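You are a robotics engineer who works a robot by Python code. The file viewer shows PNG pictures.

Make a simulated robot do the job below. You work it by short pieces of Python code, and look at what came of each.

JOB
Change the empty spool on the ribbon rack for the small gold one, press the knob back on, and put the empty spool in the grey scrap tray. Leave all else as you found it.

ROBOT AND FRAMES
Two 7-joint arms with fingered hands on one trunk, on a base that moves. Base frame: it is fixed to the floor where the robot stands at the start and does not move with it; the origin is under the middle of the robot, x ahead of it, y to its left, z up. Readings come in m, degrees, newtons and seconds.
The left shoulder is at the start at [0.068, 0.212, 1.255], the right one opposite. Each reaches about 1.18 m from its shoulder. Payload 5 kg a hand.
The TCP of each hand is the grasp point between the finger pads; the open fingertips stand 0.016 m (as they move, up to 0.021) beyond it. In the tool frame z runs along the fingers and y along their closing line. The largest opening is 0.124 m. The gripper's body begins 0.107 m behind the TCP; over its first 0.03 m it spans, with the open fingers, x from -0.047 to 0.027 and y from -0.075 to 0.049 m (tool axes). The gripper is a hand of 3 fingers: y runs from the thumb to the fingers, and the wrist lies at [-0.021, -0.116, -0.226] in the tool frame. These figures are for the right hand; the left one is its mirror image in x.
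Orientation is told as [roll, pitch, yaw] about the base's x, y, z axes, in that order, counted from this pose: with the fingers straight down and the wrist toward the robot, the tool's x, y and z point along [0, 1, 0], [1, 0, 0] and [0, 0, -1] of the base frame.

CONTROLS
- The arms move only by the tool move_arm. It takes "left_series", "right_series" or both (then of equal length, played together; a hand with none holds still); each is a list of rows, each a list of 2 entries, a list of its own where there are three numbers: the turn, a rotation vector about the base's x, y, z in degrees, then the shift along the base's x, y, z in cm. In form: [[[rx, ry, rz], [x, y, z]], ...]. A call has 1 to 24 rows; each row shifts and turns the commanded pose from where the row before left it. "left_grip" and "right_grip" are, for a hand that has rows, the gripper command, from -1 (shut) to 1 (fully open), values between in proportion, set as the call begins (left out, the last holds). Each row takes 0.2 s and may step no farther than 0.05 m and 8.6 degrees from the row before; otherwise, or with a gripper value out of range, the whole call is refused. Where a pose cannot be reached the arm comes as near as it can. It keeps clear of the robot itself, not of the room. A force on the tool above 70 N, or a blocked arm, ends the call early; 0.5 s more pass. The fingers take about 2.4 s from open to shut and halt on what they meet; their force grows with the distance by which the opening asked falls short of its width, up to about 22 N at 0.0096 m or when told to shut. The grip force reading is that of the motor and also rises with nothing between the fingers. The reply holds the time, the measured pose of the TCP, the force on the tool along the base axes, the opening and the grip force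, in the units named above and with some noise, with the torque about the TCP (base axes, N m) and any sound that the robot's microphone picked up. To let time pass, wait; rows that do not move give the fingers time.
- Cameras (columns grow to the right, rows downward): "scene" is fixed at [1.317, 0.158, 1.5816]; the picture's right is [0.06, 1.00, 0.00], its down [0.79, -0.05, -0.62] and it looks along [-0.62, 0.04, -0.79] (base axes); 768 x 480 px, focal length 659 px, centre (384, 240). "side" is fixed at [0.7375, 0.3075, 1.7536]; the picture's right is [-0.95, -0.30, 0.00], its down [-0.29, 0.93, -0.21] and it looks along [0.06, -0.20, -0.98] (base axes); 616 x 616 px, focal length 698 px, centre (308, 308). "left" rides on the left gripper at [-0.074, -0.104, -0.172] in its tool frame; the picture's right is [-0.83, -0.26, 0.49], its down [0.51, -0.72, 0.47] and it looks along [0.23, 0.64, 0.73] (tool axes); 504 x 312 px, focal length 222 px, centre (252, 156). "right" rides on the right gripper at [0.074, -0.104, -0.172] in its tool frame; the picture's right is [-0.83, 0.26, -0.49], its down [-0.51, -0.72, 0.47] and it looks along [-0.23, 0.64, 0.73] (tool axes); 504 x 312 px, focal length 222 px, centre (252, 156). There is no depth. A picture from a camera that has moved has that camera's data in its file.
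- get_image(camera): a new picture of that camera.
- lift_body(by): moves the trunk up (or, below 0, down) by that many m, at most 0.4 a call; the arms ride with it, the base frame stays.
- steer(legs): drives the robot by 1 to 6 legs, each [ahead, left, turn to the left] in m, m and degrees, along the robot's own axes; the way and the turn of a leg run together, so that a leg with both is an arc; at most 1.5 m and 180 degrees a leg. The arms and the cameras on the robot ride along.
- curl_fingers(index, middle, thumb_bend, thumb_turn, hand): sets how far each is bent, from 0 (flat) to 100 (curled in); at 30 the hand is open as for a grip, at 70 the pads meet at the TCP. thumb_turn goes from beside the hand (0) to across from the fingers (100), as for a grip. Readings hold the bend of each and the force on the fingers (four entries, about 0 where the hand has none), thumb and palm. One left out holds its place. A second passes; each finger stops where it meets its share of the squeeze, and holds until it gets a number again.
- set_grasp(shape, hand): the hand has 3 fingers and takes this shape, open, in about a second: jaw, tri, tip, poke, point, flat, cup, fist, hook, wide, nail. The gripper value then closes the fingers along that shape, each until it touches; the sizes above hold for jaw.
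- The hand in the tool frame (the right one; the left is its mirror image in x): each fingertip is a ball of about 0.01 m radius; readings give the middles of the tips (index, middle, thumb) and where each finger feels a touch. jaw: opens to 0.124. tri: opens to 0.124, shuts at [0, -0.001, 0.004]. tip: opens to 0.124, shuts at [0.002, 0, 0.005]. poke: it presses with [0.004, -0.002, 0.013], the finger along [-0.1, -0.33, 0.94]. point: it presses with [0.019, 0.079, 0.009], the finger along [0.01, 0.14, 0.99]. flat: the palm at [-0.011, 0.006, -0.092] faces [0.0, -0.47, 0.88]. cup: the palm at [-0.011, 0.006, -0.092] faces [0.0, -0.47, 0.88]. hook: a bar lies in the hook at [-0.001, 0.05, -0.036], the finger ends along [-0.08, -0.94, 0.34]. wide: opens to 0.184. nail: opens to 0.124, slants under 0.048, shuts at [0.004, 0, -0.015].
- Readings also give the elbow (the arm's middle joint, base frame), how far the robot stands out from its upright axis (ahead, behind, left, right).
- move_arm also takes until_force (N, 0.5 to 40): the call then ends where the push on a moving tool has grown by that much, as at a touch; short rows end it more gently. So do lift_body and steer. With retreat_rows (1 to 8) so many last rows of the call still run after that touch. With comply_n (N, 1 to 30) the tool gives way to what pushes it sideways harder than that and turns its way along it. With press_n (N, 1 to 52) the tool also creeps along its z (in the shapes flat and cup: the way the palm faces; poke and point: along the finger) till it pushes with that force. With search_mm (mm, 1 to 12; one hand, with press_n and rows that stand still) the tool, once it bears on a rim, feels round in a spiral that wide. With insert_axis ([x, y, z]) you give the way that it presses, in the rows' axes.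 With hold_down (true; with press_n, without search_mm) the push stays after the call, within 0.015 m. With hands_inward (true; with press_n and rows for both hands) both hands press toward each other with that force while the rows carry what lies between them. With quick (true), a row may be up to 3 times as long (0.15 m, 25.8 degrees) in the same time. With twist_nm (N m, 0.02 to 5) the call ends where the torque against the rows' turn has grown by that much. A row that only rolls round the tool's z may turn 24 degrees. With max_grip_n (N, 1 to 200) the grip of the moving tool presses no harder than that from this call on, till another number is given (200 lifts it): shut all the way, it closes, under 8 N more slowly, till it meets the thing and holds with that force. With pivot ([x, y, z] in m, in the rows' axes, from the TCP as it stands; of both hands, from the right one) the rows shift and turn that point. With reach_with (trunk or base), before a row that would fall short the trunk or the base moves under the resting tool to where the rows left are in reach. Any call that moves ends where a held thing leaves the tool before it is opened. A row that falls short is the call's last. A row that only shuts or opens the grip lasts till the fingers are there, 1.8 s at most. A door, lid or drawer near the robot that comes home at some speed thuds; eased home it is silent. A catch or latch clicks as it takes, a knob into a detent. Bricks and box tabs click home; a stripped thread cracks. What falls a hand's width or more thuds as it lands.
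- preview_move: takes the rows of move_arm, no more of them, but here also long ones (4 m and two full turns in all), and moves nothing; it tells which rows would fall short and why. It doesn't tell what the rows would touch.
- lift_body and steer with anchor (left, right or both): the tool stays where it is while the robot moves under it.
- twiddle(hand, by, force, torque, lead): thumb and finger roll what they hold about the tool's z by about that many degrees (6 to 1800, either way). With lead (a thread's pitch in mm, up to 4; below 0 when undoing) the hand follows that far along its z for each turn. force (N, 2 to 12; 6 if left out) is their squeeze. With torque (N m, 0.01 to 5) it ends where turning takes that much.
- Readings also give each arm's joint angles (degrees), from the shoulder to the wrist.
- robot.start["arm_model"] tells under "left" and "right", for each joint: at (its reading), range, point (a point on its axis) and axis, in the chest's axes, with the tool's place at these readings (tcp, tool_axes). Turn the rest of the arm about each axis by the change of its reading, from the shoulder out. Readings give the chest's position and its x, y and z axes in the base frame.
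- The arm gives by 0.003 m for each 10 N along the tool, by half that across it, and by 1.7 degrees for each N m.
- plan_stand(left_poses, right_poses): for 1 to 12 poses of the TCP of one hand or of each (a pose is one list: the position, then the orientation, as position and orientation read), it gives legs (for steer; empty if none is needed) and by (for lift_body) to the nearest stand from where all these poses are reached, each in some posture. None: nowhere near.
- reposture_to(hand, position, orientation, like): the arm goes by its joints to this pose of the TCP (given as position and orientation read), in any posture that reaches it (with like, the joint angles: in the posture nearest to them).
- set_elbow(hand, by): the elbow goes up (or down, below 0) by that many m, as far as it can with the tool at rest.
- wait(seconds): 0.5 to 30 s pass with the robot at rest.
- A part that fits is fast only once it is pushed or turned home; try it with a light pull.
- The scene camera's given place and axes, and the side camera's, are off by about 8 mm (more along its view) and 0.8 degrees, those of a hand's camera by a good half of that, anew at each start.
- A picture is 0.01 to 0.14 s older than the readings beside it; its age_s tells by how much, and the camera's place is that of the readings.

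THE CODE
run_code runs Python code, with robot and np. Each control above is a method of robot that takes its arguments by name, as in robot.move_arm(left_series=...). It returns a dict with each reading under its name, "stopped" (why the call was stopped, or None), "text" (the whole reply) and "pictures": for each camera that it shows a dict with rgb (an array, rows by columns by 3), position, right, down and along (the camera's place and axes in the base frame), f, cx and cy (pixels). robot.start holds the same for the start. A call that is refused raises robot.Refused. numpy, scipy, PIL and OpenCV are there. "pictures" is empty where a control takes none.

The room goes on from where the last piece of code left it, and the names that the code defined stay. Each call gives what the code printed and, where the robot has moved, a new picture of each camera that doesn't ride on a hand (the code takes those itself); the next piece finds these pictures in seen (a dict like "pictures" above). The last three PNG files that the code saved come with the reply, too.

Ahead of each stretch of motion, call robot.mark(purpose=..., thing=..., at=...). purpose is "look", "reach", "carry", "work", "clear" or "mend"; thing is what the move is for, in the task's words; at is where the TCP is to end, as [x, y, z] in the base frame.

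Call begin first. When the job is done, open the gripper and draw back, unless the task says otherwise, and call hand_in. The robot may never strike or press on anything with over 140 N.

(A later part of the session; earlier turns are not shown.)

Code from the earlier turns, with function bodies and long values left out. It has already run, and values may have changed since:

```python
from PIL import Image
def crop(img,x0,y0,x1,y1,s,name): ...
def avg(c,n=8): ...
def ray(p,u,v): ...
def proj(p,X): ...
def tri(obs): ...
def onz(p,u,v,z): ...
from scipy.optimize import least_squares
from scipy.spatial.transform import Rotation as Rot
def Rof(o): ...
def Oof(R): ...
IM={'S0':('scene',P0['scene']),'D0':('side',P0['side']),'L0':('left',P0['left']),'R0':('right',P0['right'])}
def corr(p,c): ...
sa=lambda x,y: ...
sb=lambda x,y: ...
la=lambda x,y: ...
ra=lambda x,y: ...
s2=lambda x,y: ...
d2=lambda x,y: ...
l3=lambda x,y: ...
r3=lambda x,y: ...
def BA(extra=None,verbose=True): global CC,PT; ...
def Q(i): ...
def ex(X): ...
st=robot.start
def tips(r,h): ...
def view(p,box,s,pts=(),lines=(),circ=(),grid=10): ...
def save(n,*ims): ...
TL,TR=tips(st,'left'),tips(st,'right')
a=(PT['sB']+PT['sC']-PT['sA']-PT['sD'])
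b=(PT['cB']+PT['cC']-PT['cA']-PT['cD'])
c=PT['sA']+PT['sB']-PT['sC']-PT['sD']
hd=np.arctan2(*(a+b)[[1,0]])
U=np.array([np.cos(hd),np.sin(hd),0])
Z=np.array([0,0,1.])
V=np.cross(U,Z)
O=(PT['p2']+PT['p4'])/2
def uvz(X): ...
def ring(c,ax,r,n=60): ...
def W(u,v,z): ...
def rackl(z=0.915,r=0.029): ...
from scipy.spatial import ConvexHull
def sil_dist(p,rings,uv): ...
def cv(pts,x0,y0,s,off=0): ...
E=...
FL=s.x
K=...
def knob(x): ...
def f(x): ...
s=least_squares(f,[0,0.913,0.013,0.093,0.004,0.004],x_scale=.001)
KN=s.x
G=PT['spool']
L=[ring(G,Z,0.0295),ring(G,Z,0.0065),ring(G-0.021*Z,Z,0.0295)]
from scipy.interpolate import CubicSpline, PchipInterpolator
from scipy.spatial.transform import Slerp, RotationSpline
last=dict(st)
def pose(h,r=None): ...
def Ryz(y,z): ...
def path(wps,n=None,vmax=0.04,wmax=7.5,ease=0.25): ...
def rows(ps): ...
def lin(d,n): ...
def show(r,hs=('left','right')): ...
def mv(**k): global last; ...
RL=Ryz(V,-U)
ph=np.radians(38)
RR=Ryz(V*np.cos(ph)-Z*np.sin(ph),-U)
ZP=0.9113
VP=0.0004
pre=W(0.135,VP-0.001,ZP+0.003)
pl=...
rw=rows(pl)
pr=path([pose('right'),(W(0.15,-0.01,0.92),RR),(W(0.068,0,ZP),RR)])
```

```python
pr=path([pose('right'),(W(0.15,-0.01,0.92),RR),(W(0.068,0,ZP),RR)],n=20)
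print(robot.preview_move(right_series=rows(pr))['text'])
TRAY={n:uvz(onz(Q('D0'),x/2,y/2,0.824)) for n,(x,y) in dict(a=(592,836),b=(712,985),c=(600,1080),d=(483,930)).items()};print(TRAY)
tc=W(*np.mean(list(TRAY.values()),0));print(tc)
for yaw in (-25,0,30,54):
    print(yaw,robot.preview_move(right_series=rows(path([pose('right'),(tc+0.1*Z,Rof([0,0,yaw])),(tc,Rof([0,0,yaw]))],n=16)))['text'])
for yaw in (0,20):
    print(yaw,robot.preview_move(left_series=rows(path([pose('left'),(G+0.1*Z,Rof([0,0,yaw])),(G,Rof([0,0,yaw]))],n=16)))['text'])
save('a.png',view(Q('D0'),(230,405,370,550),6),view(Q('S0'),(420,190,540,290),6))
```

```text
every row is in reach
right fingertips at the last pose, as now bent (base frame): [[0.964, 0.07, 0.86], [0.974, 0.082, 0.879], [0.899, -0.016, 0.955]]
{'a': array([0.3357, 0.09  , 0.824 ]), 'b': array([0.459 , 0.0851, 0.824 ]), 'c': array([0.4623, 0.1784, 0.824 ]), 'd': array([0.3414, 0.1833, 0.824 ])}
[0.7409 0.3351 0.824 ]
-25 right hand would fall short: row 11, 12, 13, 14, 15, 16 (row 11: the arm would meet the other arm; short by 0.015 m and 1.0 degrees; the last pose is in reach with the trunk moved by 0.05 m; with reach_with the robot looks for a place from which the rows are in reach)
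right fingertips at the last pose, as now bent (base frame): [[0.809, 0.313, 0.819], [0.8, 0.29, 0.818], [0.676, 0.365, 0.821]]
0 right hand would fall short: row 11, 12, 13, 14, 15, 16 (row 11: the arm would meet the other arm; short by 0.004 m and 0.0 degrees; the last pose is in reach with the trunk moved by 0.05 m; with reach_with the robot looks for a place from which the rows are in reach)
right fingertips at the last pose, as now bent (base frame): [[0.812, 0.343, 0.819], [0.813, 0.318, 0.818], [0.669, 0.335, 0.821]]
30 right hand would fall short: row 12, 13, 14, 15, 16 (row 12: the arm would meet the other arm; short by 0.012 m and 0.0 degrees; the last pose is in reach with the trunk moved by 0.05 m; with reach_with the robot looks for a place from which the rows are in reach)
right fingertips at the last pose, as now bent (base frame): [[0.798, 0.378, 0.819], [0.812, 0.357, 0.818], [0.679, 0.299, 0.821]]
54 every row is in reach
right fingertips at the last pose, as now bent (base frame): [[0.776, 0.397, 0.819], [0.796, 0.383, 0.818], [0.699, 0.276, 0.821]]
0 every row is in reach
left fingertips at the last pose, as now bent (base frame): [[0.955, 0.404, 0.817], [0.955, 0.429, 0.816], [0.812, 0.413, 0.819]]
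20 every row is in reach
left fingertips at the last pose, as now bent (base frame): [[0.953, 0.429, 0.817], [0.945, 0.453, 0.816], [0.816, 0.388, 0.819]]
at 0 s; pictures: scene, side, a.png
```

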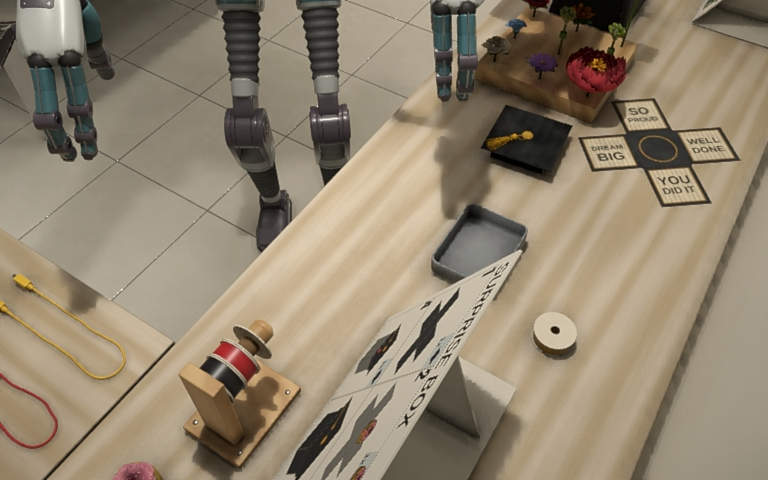

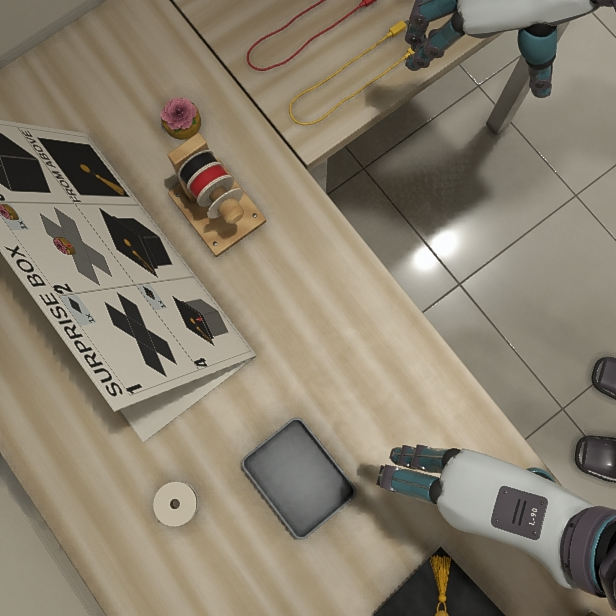

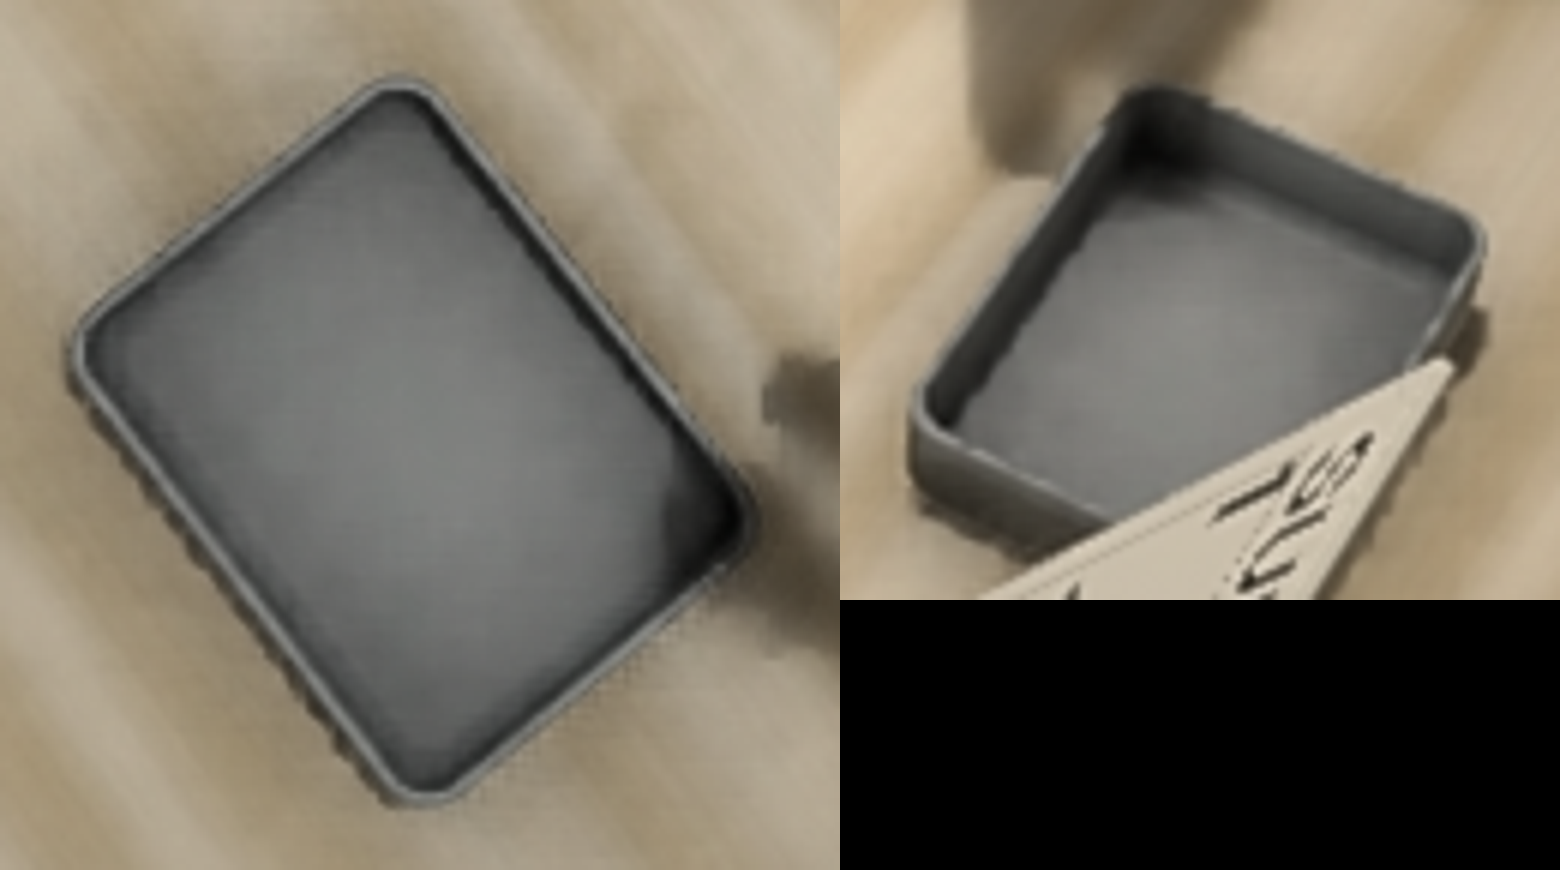

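```python
def gv(w): return w/0.124*2-1
robot.mark(purpose='reach',thing='knob',at=W(0.091,VP-0.001,ZP+0.003).tolist())
r=mv(left_series=rw,left_grip=gv(0.052));show(r,['left'])
def snap(tag,cs=('scene','side','left','right'),n=6):
    for c in cs: IM[{'scene':'S','side':'D','left':'L','right':'R'}[c]+tag]=(c,avg(c,n))
    RD[tag]=dict(last)
RD={'0':st}
snap('1')
cl=[(x,.009) for x in tips(last,'left')]
L=[ring(W(u,FL[1],FL[2]),U,FL[3]) for u in (0.046,FL[0])]+knob(KN)
save('a.png',view(Q('L1'),(0,0,504,312),3,lines=L,circ=cl))
save('b.png',view(Q('R1'),(60,30,240,140),8,lines=L,circ=cl))
save('c.png',view(Q('S1'),(210,250,350,390),6,lines=L,circ=cl),view(Q('D1'),(180,160,320,300),6,lines=L,circ=cl))
```

```text
t 1.7 stopped stopped in row 6 (left hand): the arm was blocked; the commanded pose is now the measured one
left uvz [ 0.481  -0.003   1.0121] {'position': [0.5944, 0.2719, 1.0121], 'orientation': [-12.6, -5.3, 6.9], 'wrist_force': [-0.2, -0.1, 0.4], 'moment': [-0.02, 0.02, 0.01], 'opening': 0.0533, 'grasp_force': 2.7, 'shape': 'jaw', 'bend': [53.0, 53.0, 52.0, 100.0], 'finger forces': [0.1, 0.0, 0.0, 0.1, 0.0, 0.1], 'fingertips': [[-0.008, 0.0352, 0.0061], [0.0152, 0.0361, 0.0053], [-0.0007, -0.0374, 0.0029]], 'joint angles': [41.5, 49.4, -5.2, 137.3, 43.0, -90.4, 49.8], 'elbow': [0.1893, 0.5732, 0.9619]}
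{"left joints allow a turn about the tool's z of": [240.0, -100.0], 'the left forearm leant on something, up to 37 N': '', 'trunk travel left (down, up)': [-0.448, 0.115], 'robot x, y, heading': [-0.0004, 0.001, -0.1], 'chest position': [0.0506, 0.0002, 1.2637], 'stops so far': 1, 'stopped in row 6 (left hand)': 'the arm was blocked; the commanded pose is now the measured one'}
at 2 s; pictures: scene, side, a.png, b.png, c.png
```

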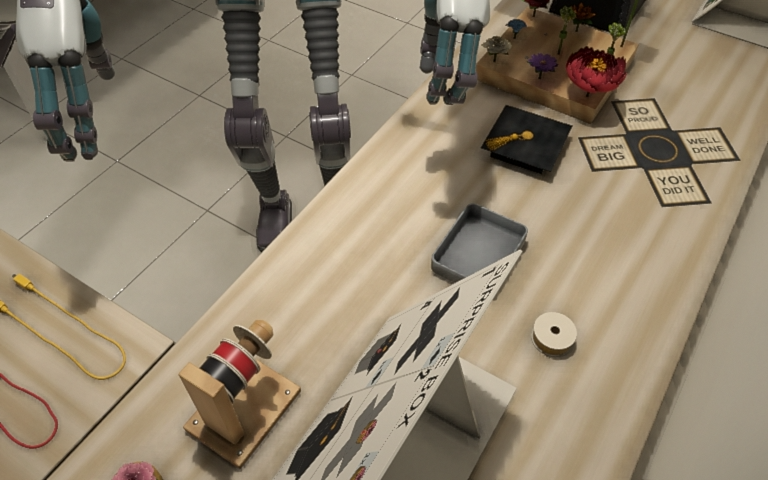

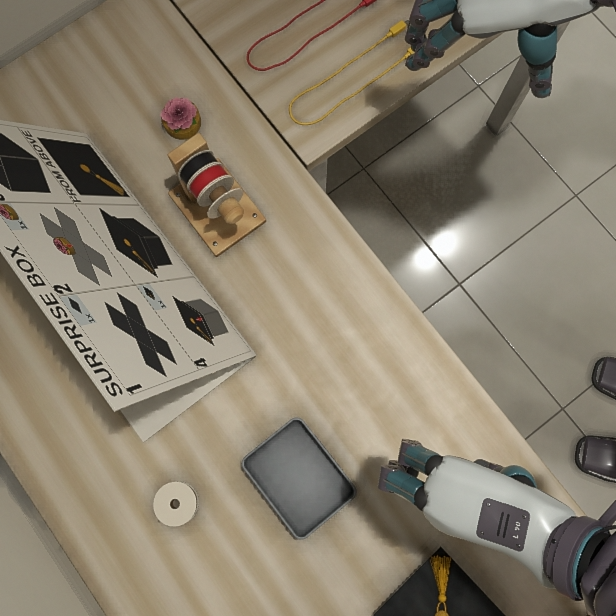

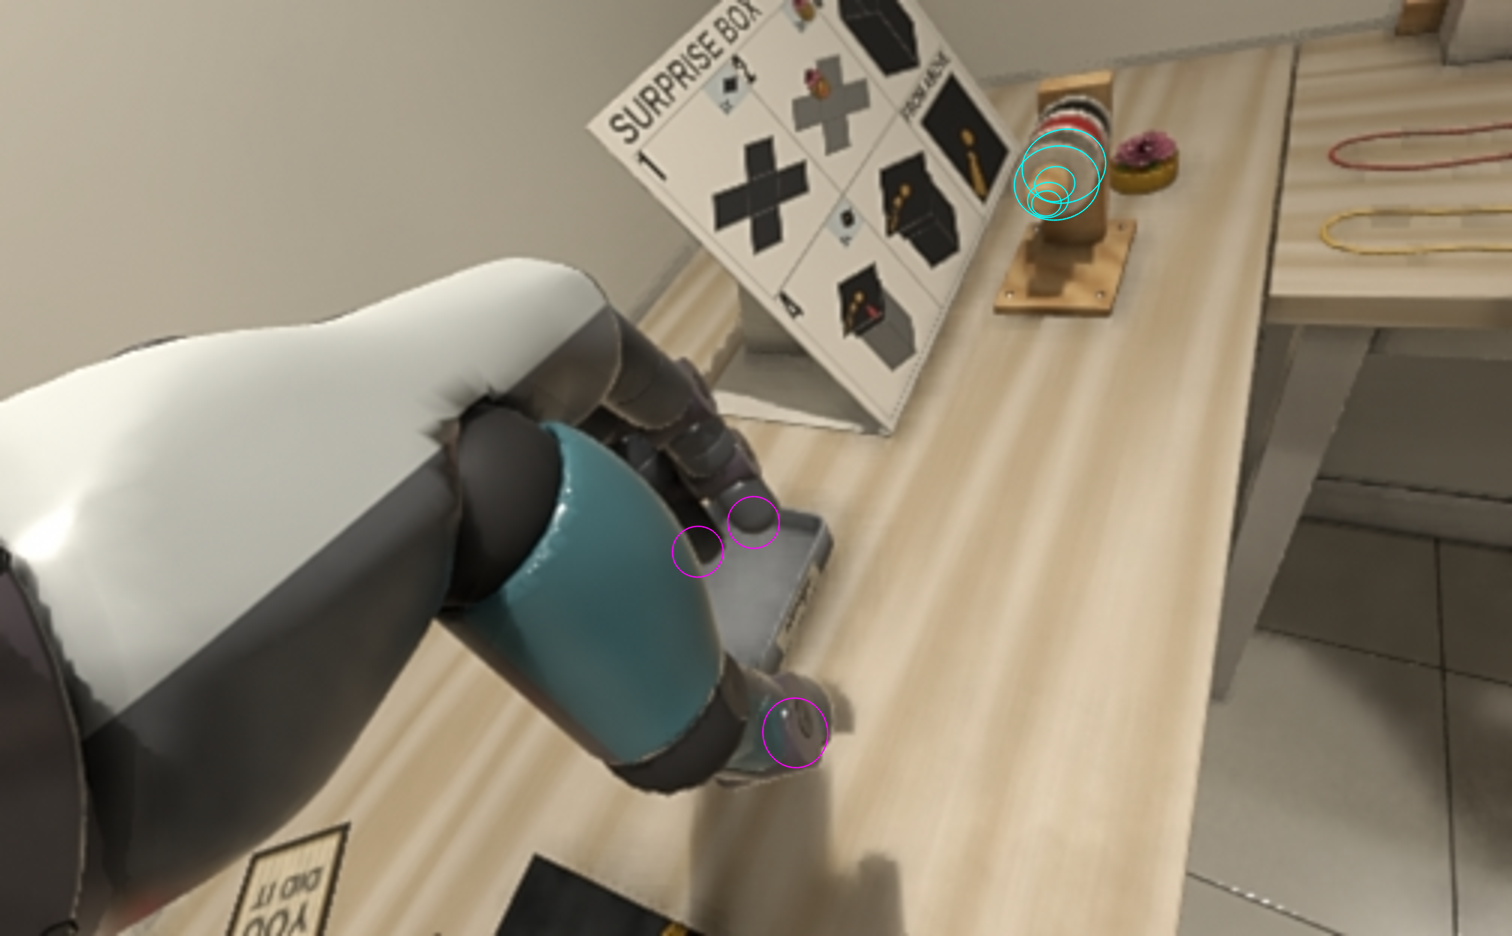

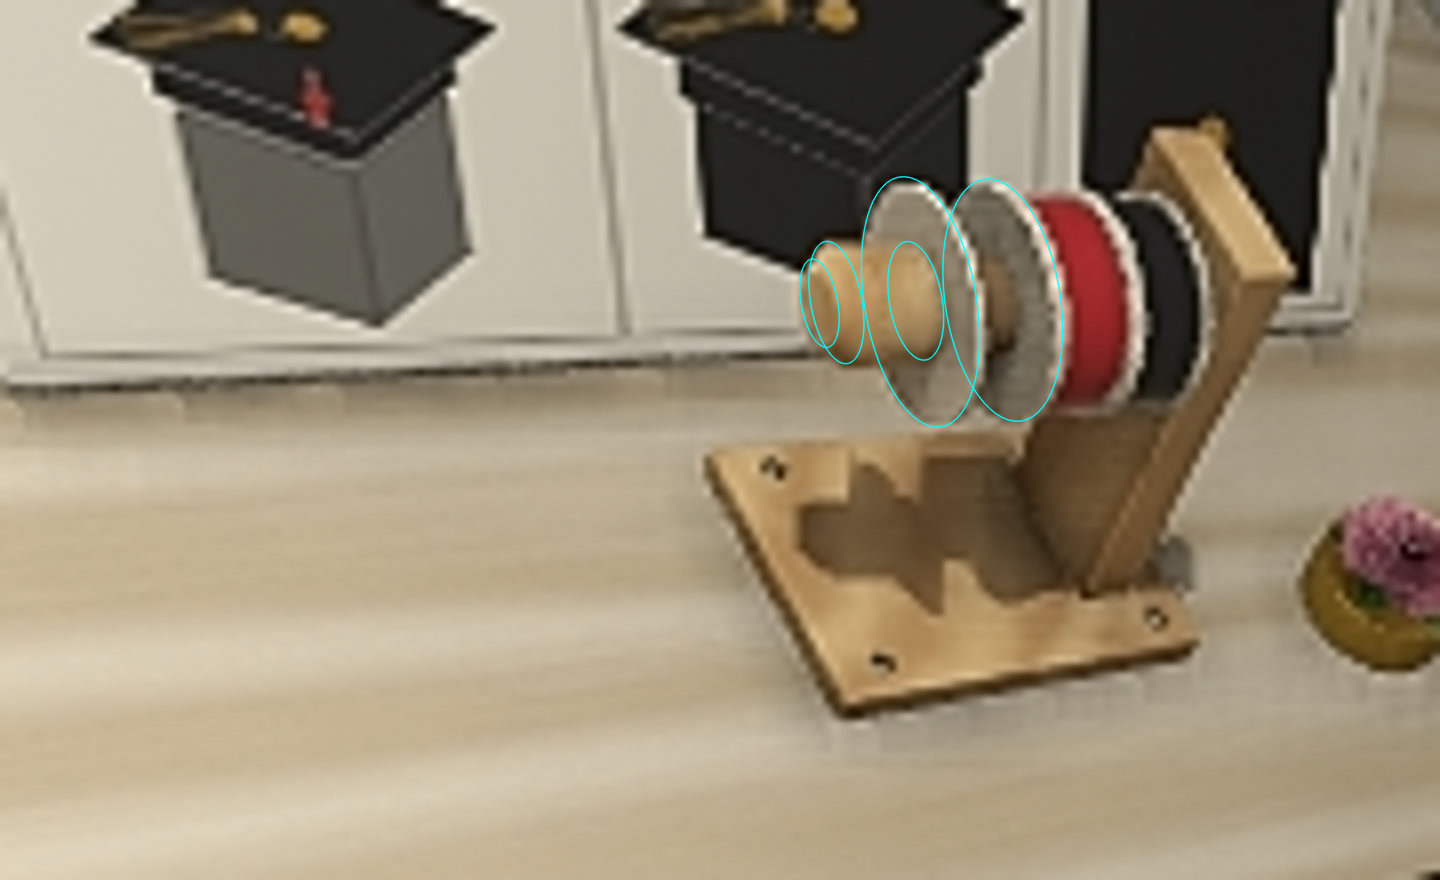

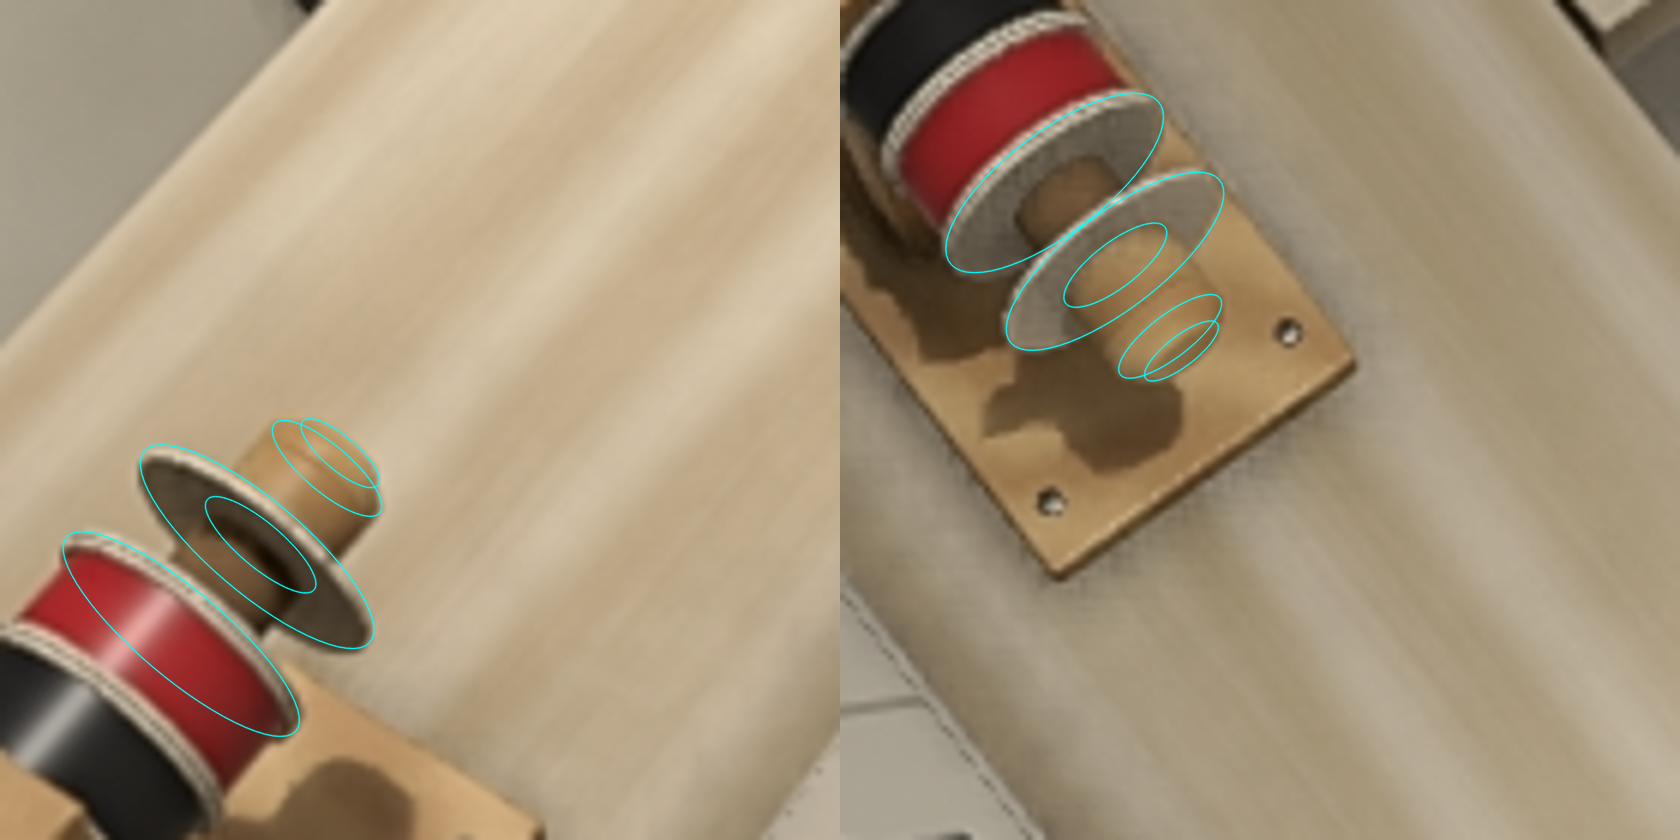

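```python
print(last['text'])
AM=st['arm_model']
def fk(h,q,r=None):
    r=r or last;m=AM[h];T=np.eye(4);pts=[];axs=[]
    for a0,a,p,ax in zip(m['at'],q,m['point'],m['axis']):
        p=np.array(p);ax=np.array(ax);pts.append(T[:3,:3]@p+T[:3,3]);axs.append(T[:3,:3]@ax)
        Rm=Rot.from_rotvec(ax*np.radians(a-a0)).as_matrix();M=np.eye(4);M[:3,:3]=Rm;M[:3,3]=p-Rm@p;T=T@M
    C=np.array(r['chest axes']).T;c=np.array(r['chest position'])
    tcp=T[:3,:3]@np.array(m['tcp'])+T[:3,3];Rt=T[:3,:3]@np.array(m['tool_axes']).T
    return np.array(pts)@C.T+c,C@tcp+c,C@Rt
for r_ in (st,last):
    pts,tcp,Rt=fk('left',r_['left_joint angles'],r_);print(pts,tcp,r_['left_position']);print([uvz(p) for p in pts[3:6]])
A,B=Q('S0'),Q('S1')
save('a.png',np.vstack([view(A,(440,0,768,140),4.5),view(B,(440,0,768,140),4.5)]))
d=np.abs(A['rgb'].astype(int)-B['rgb']).max(2);Image.fromarray(np.clip(d*6,0,255).astype(np.uint8)).resize((1536,960)).save('b.png')
print(proj(B,pts))
for n,(x,y) in dict(blockA=(950,160),blockB=(1186,245),blockC=(1277,92),black1=(1098,22),black2=(1240,65),black3=(1283,0),sg=(1385,47)).items():
    for z in (0.8,0.83): print(n,z,onz(B,x/2,y/2,z),uvz(onz(B,x/2,y/2,z)))
```

```text
time: 1.7
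left_position: [0.5944, 0.2719, 1.0121]
left_orientation: [-12.6, -5.3, 6.9]
left_wrist_force: [-0.2, -0.1, 0.4]
left_moment: [-0.02, 0.02, 0.01]
left_opening: 0.0533
left_grasp_force: 2.7
left_shape: jaw
left_bend: [53.0, 53.0, 52.0, 100.0]
left_finger forces: [0.1, 0.0, 0.0, 0.1, 0.0, 0.1]
left_fingertips: [[-0.008, 0.0352, 0.0061], [0.0152, 0.0361, 0.0053], [-0.0007, -0.0374, 0.0029]]
left_joint angles: [41.5, 49.4, -5.2, 137.3, 43.0, -90.4, 49.8]
left_elbow: [0.1893, 0.5732, 0.9619]
right_position: [0.6759, -0.1547, 1.0501]
right_orientation: [0.0, 0.0, 0.1]
right_wrist_force: [0.8, 0.6, 0.3]
right_moment: [0.01, 0.02, 0.01]
right_opening: 0.1234
right_grasp_force: 0.1
right_shape: jaw
right_bend: [30.0, 30.0, 30.0, 97.0]
right_finger forces: [0.0, 0.0, 0.0, 0.0, 0.0, 0.1]
right_fingertips: [[0.0095, 0.0711, 0.0038], [-0.0159, 0.0724, 0.0045], [-0.0001, -0.0722, 0.0021]]
right_joint angles: [68.6, 29.8, -26.7, 124.4, 31.7, -112.2, 40.6]
right_elbow: [0.3788, -0.4356, 0.9651]
left joints allow a turn about the tool's z of: [240.0, -100.0]
the left forearm leant on something, up to 37 N
trunk travel left (down, up): [-0.448, 0.115]
robot x, y, heading: [-0.0004, 0.001, -0.1]
stands out: [0.772, 0.26, 0.669, 0.525]
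chest position: [0.0506, 0.0002, 1.2637]
chest axes: [[0.8996, 0.0003, -0.4368], [-0.0002, 1.0, 0.0002], [0.4368, -0.0001, 0.8996]]
stops so far: 1
stopped in row 6 (left hand): the arm was blocked; the commanded pose is now the measured one
[[0.0684 0.1283 1.2553]
 [0.0684 0.2121 1.2553]
 [0.1069 0.3219 1.1712]
 [0.2309 0.5742 0.9858]
 [0.3254 0.5002 1.0685]
 [0.459  0.3092 1.2578]
 [0.4922 0.3092 1.2139]] [0.5752 0.288  1.0325] [0.5755, 0.287, 1.031]
[array([0.9528, 0.0281, 0.9858]), array([0.8328, 0.0237, 1.0685]), array([ 0.6125, -0.0523,  1.2578])]
[[0.0686 0.1281 1.255 ]
 [0.0685 0.2119 1.255 ]
 [0.0936 0.321  1.1651]
 [0.1872 0.5732 0.9625]
 [0.2929 0.5056 1.0369]
 [0.4534 0.326  1.2162]
 [0.4913 0.3209 1.1766]] [0.5963 0.2727 1.0126] [0.5944, 0.2719, 1.0121]
[array([0.9875, 0.0016, 0.9625]), array([0.8623, 0.009 , 1.0369]), array([ 0.6269, -0.042 ,  1.2162])]
[[ 315.9653 -257.2937]
 [ 369.6507 -258.3398]
 [ 437.1961 -188.8272]
 [ 573.8286  -46.6048]
 [ 558.5426  -56.1379]
 [ 475.018  -126.6868]
 [ 471.9809  -80.3874]]
blockA 0.8 [0.3321 0.3885 0.8   ] [ 0.7618 -0.0627  0.8   ]
blockA 0.83 [0.3702 0.3798 0.83  ] [ 0.7258 -0.0474  0.83  ]
blockB 0.8 [0.4616 0.5781 0.8   ] [0.7684 0.1667 0.8   ]
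blockB 0.83 [0.4947 0.562  0.83  ] [0.7322 0.1732 0.83  ]
blockC 0.8 [0.2462 0.7244 0.8   ] [1.0286 0.1587 0.8   ]
blockC 0.83 [0.2876 0.7027 0.83  ] [0.9824 0.1654 0.83  ]
black1 0.8 [0.1157 0.5749 0.8   ] [ 1.0464 -0.039   0.8   ]
black1 0.83 [0.1622 0.5589 0.83  ] [ 0.9994 -0.0246  0.83  ]
black2 0.8 [0.1996 0.7009 0.8   ] [1.0525 0.1122 0.8   ]
black2 0.83 [0.2428 0.68   0.83  ] [1.0054 0.1207 0.83  ]
black3 0.8 [0.0868 0.7792 0.8   ] [1.1898 0.1093 0.8   ]
black3 0.83 [0.1344 0.7554 0.83  ] [1.1373 0.118  0.83  ]
sg 0.8 [0.1776 0.857  0.8   ] [1.162  0.2256 0.8   ]
sg 0.83 [0.2217 0.8301 0.83  ] [1.1106 0.2297 0.83  ]
at 2 s; pictures: a.png, b.png
```

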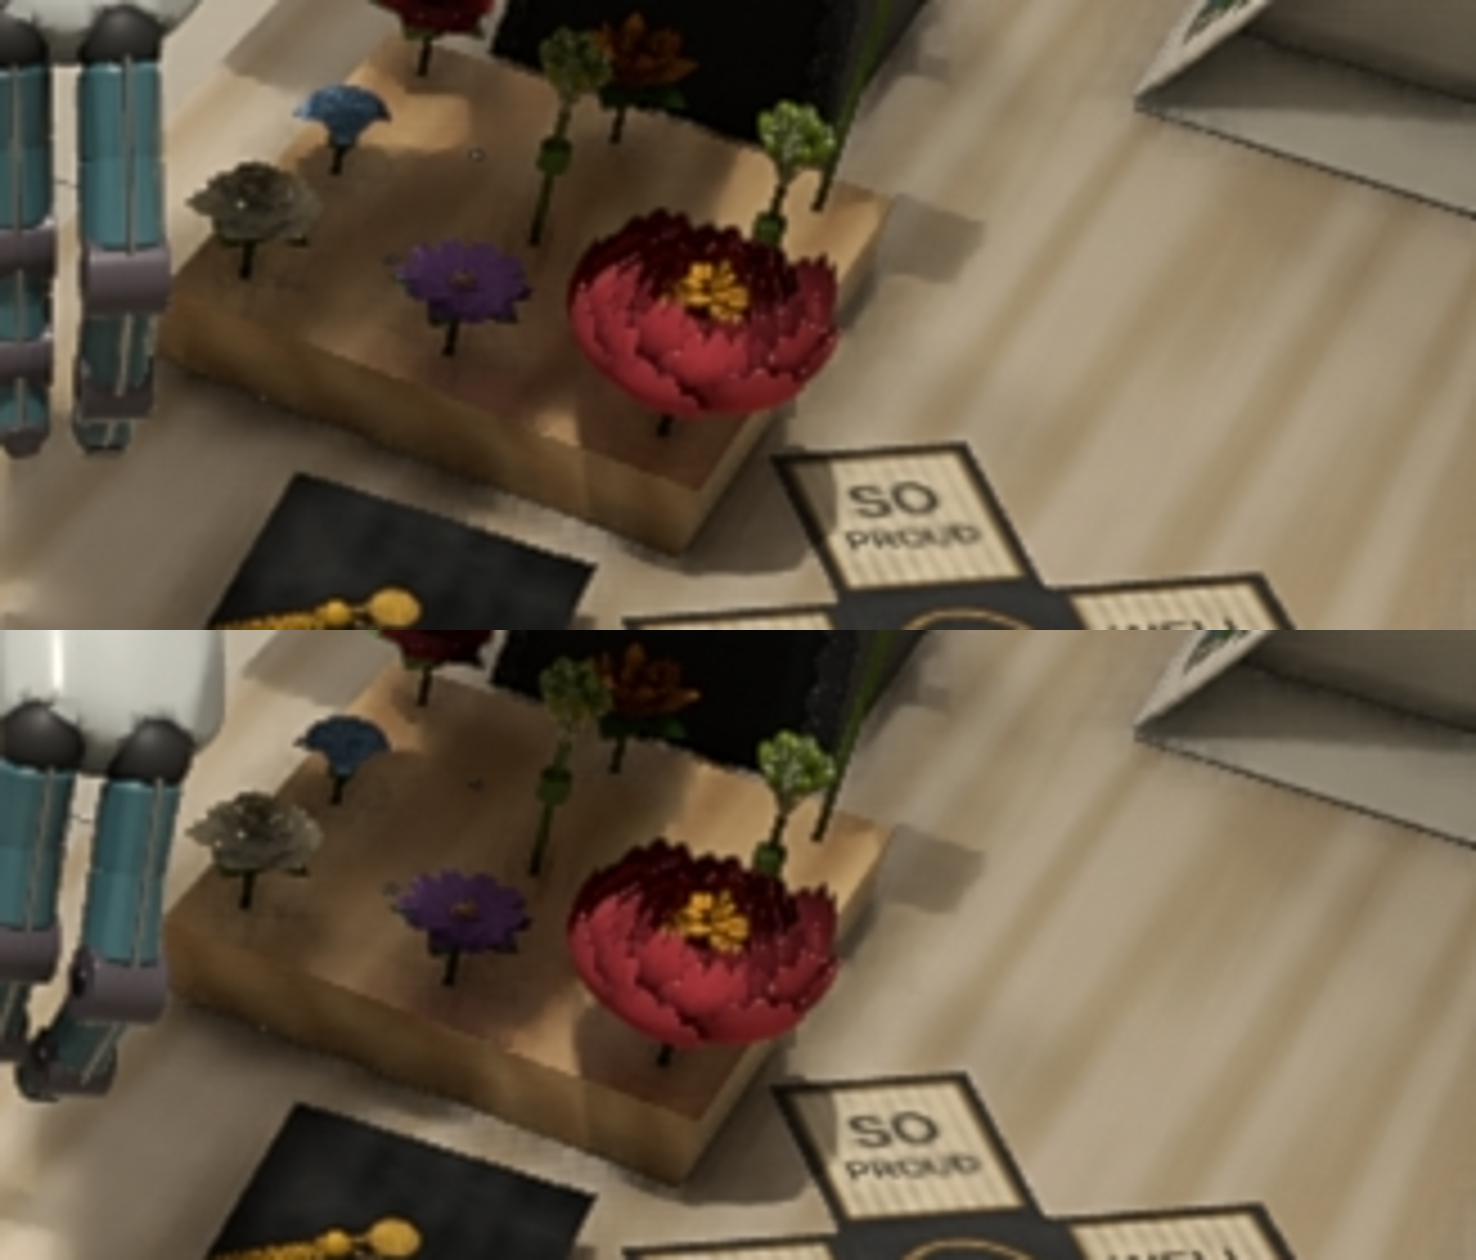

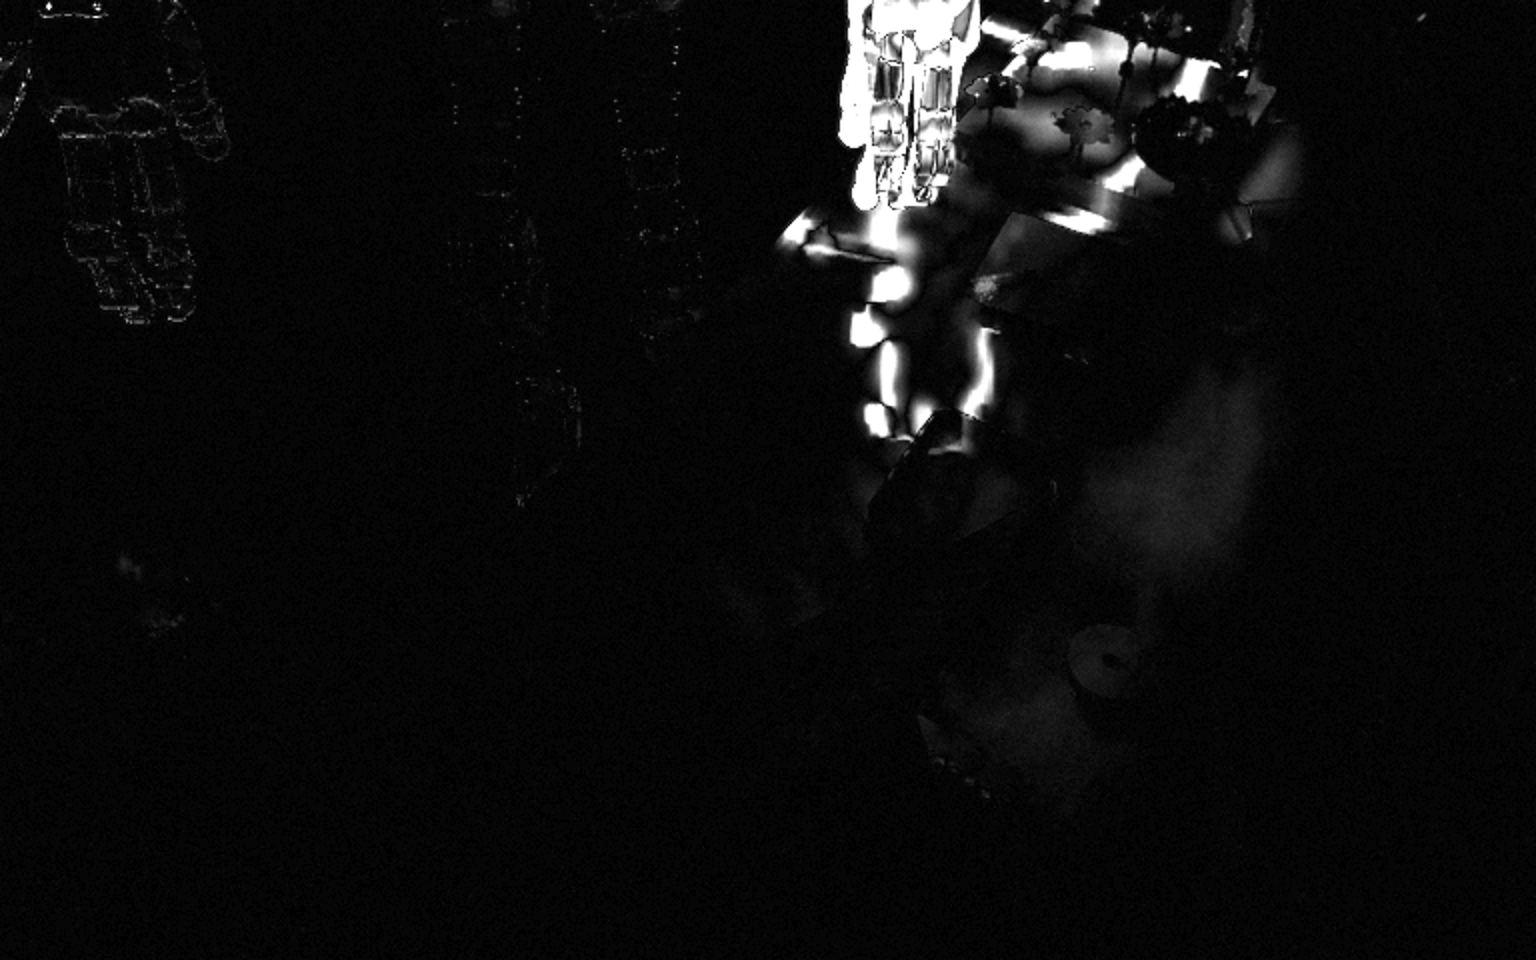

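```python
B=Q('S1')
def px(x,y): return 440+x/4.5,y/4.5
b0=onz(B,*px(683,553),0.8)
zs=np.linspace(0.8,1.1,601)
def height(b,x,y): 
    e=np.linalg.norm(proj(B,np.c_[np.tile(b[:2],(601,1)),zs])-px(x,y),axis=1);return zs[e.argmin()],e.min()
hb=height(b0,697,490);print('block top',hb)
for n,(bx,by,tx,ty) in dict(grey=(245,275,255,195),blue=(336,172,343,105),purple=(450,352,462,278),peony=(662,433,705,280),green1=(535,243,575,45),orange=(615,140,640,50),red=(422,73,435,0),green2=(740,330,795,120),stem=(818,208,885,0)).items():
    b=onz(B,*px(bx,by),hb[0]);print(n,uvz(b),height(b,tx,ty))
def swivel(sh,el,wr,sgn=1):
    a=(wr-sh)/np.linalg.norm(wr-sh);d=-Z+a*(a@Z);d/=np.linalg.norm(d);l=np.cross(Z,a);l/=np.linalg.norm(l)
    return np.degrees(np.arctan2(sgn*(el-sh)@l,(el-sh)@d))
for r_ in (st,last):
    pts,tcp,Rt=fk('left',r_['left_joint angles'],r_);print(swivel(pts[1],pts[3],pts[5]))
def err(h,q,p,R,r=None):
    _,t,Rt=fk(h,q,r);return np.r_[p-t,Rot.from_matrix(R@Rt.T).as_rotvec()]
def ik(h,q,p,R,r=None,w=None):
    q=np.array(q,float);w=np.ones(7) if w is None else w
    for it in range(8):
        e=err(h,q,p,R,r)
        if np.abs(e).max()<1e-5:break
        J=np.array([(e-err(h,q+0.01*np.eye(7)[i],p,R,r))/0.01 for i in range(7)]).T
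        q=q+w*(np.linalg.pinv(J*w)@e)
    return q
q=np.array(st['left_joint angles'])
for i,(p,R) in enumerate(pl):
    q=ik('left',q,p,R);pts,_,_=fk('left',q);print(i,np.round(q,1),uvz(pts[3]),round(swivel(pts[1],pts[3],pts[5])),uvz(p))
pv=robot.preview_move(left_series=lin(-U*0.02,1));print({k:v for k,v in pv.items()})
```

```text
block top (np.float64(0.8305), np.float64(1.281322388016352))
grey [ 0.7935 -0.0427  0.8305] (np.float64(0.8685), np.float64(0.48444936802306837))
blue [ 0.8783 -0.0423  0.8305] (np.float64(0.8625), np.float64(1.0258058851253464))
purple [0.7926 0.0489 0.8305] (np.float64(0.8655), np.float64(0.965782842804301))
peony [0.7909 0.1391 0.8305] (np.float64(0.9015000000000001), np.float64(0.656348363783995))
green1 [0.8776 0.0488 0.8305] (np.float64(0.9215000000000001), np.float64(1.7917628566086445))
orange [0.9639 0.0486 0.8305] (np.float64(0.8740000000000001), np.float64(0.3795625297734458))
red [ 0.9655 -0.0424  0.8305] (np.float64(0.8660000000000001), np.float64(0.2933919031879019))
green2 [0.8683 0.1413 0.8305] (np.float64(0.9255000000000001), np.float64(2.4400832674930917))
stem [0.9639 0.1392 0.8305] (np.float64(0.9265000000000001), np.float64(0.29652164286193455))
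49.04164730883451
49.14680535408842
0 [  50.5   49.8   -9.7  137.3   46.1 -103.6   40.9] [0.9521 0.0277 0.9849] 49 [ 0.5052 -0.0019  1.031 ]
1 [  50.    49.7   -9.3  137.3   45.9 -103.    41.2] [0.9537 0.0258 0.9827] 49 [ 0.5042 -0.0019  1.0299]
2 [  48.3   49.2   -8.1  137.5   45.3 -101.4   42.2] [0.9583 0.02   0.976 ] 48 [ 0.501  -0.0021  1.0266]
3 [ 45.6  48.3  -6.2 137.6  44.2 -98.6  43.7] [0.9649 0.0096 0.9644] 47 [ 0.4951 -0.0023  1.0211]
4 [ 42.1  46.5  -3.9 137.6  42.4 -94.7  45.7] [ 0.9719 -0.0064  0.9473] 46 [ 0.4858 -0.0026  1.0136]
5 [ 38.3  43.7  -1.7 137.3  39.7 -89.8  48.1] [ 0.9768 -0.0293  0.9244] 43 [ 0.4718 -0.0028  1.0041]
6 [ 35.   40.1  -0.2 136.6  36.5 -84.5  50.5] [ 0.977  -0.0564  0.8993] 40 [ 0.4546 -0.003   0.9944]
7 [ 32.4  35.9   0.6 135.6  33.  -79.2  52.8] [ 0.972  -0.0861  0.8745] 37 [ 0.4349 -0.0031  0.9849]
8 [ 30.6  31.3   0.7 134.   29.2 -73.7  55.1] [ 0.962  -0.1182  0.851 ] 33 [ 0.4127 -0.0032  0.9758]
9 [ 29.3  26.4   0.4 132.   25.4 -67.9  57.3] [ 0.9469 -0.1522  0.8295] 29 [ 0.3882 -0.0031  0.9669]
10 [ 28.5  21.1  -0.  129.4  21.6 -61.9  59.4] [ 0.9269 -0.188   0.8108] 23 [ 0.3614 -0.003   0.9584]
11 [ 28.3  15.5  -0.5 126.2  17.8 -55.6  61.6] [ 0.902  -0.2248  0.7958] 18 [ 0.3325 -0.0029  0.9502]
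12 [ 28.4   9.7  -0.8 122.3  14.2 -49.   63.7] [ 0.8727 -0.2622  0.7854] 11 [ 0.3017 -0.0026  0.9424]
13 [ 29.    3.7  -0.8 117.8  10.7 -42.   65.7] [ 0.8392 -0.2993  0.7802] 4 [ 0.269  -0.0024  0.9349]
14 [ 30.1  -2.4  -0.2 112.6   7.6 -34.6  67.8] [ 0.8019 -0.335   0.781 ] -3 [ 0.2349 -0.0021  0.9279]
15 [ 31.9  -8.2   1.  107.    4.9 -27.4  69.5] [ 0.7629 -0.3653  0.7877] -10 [ 0.2004 -0.0018  0.9218]
16 [ 33.8 -12.3   2.3 102.1   3.  -22.3  70.4] [ 0.7312 -0.3829  0.7967] -15 [ 0.1718 -0.0013  0.9182]
17 [ 35.5 -15.1   3.4  98.6   1.9 -18.7  71. ] [ 0.7088 -0.3932  0.8048] -18 [ 0.1513 -0.0009  0.916 ]
18 [ 36.5 -16.6   4.2  96.3   1.2 -16.5  71.2] [ 0.6953 -0.3987  0.8103] -20 [ 0.1391 -0.0007  0.9147]
19 [ 36.9 -17.2   4.5  95.6   1.  -15.8  71.3] [ 0.6909 -0.4005  0.8123] -21 [ 0.135  -0.0006  0.9143]
{'stopped': None, 'text': 'every row is in reach\nleft fingertips at the last pose, as now bent (base frame): [[0.648, 0.255, 1.012], [0.647, 0.278, 1.007], [0.576, 0.255, 1.005]]', 'every row is in reach': '', 'left fingertips at the last pose, as now bent (base frame)': [[0.648, 0.255, 1.012], [0.647, 0.278, 1.007], [0.576, 0.255, 1.005]], 'pictures': {}}
at 2 s; pictures: scene, side
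```

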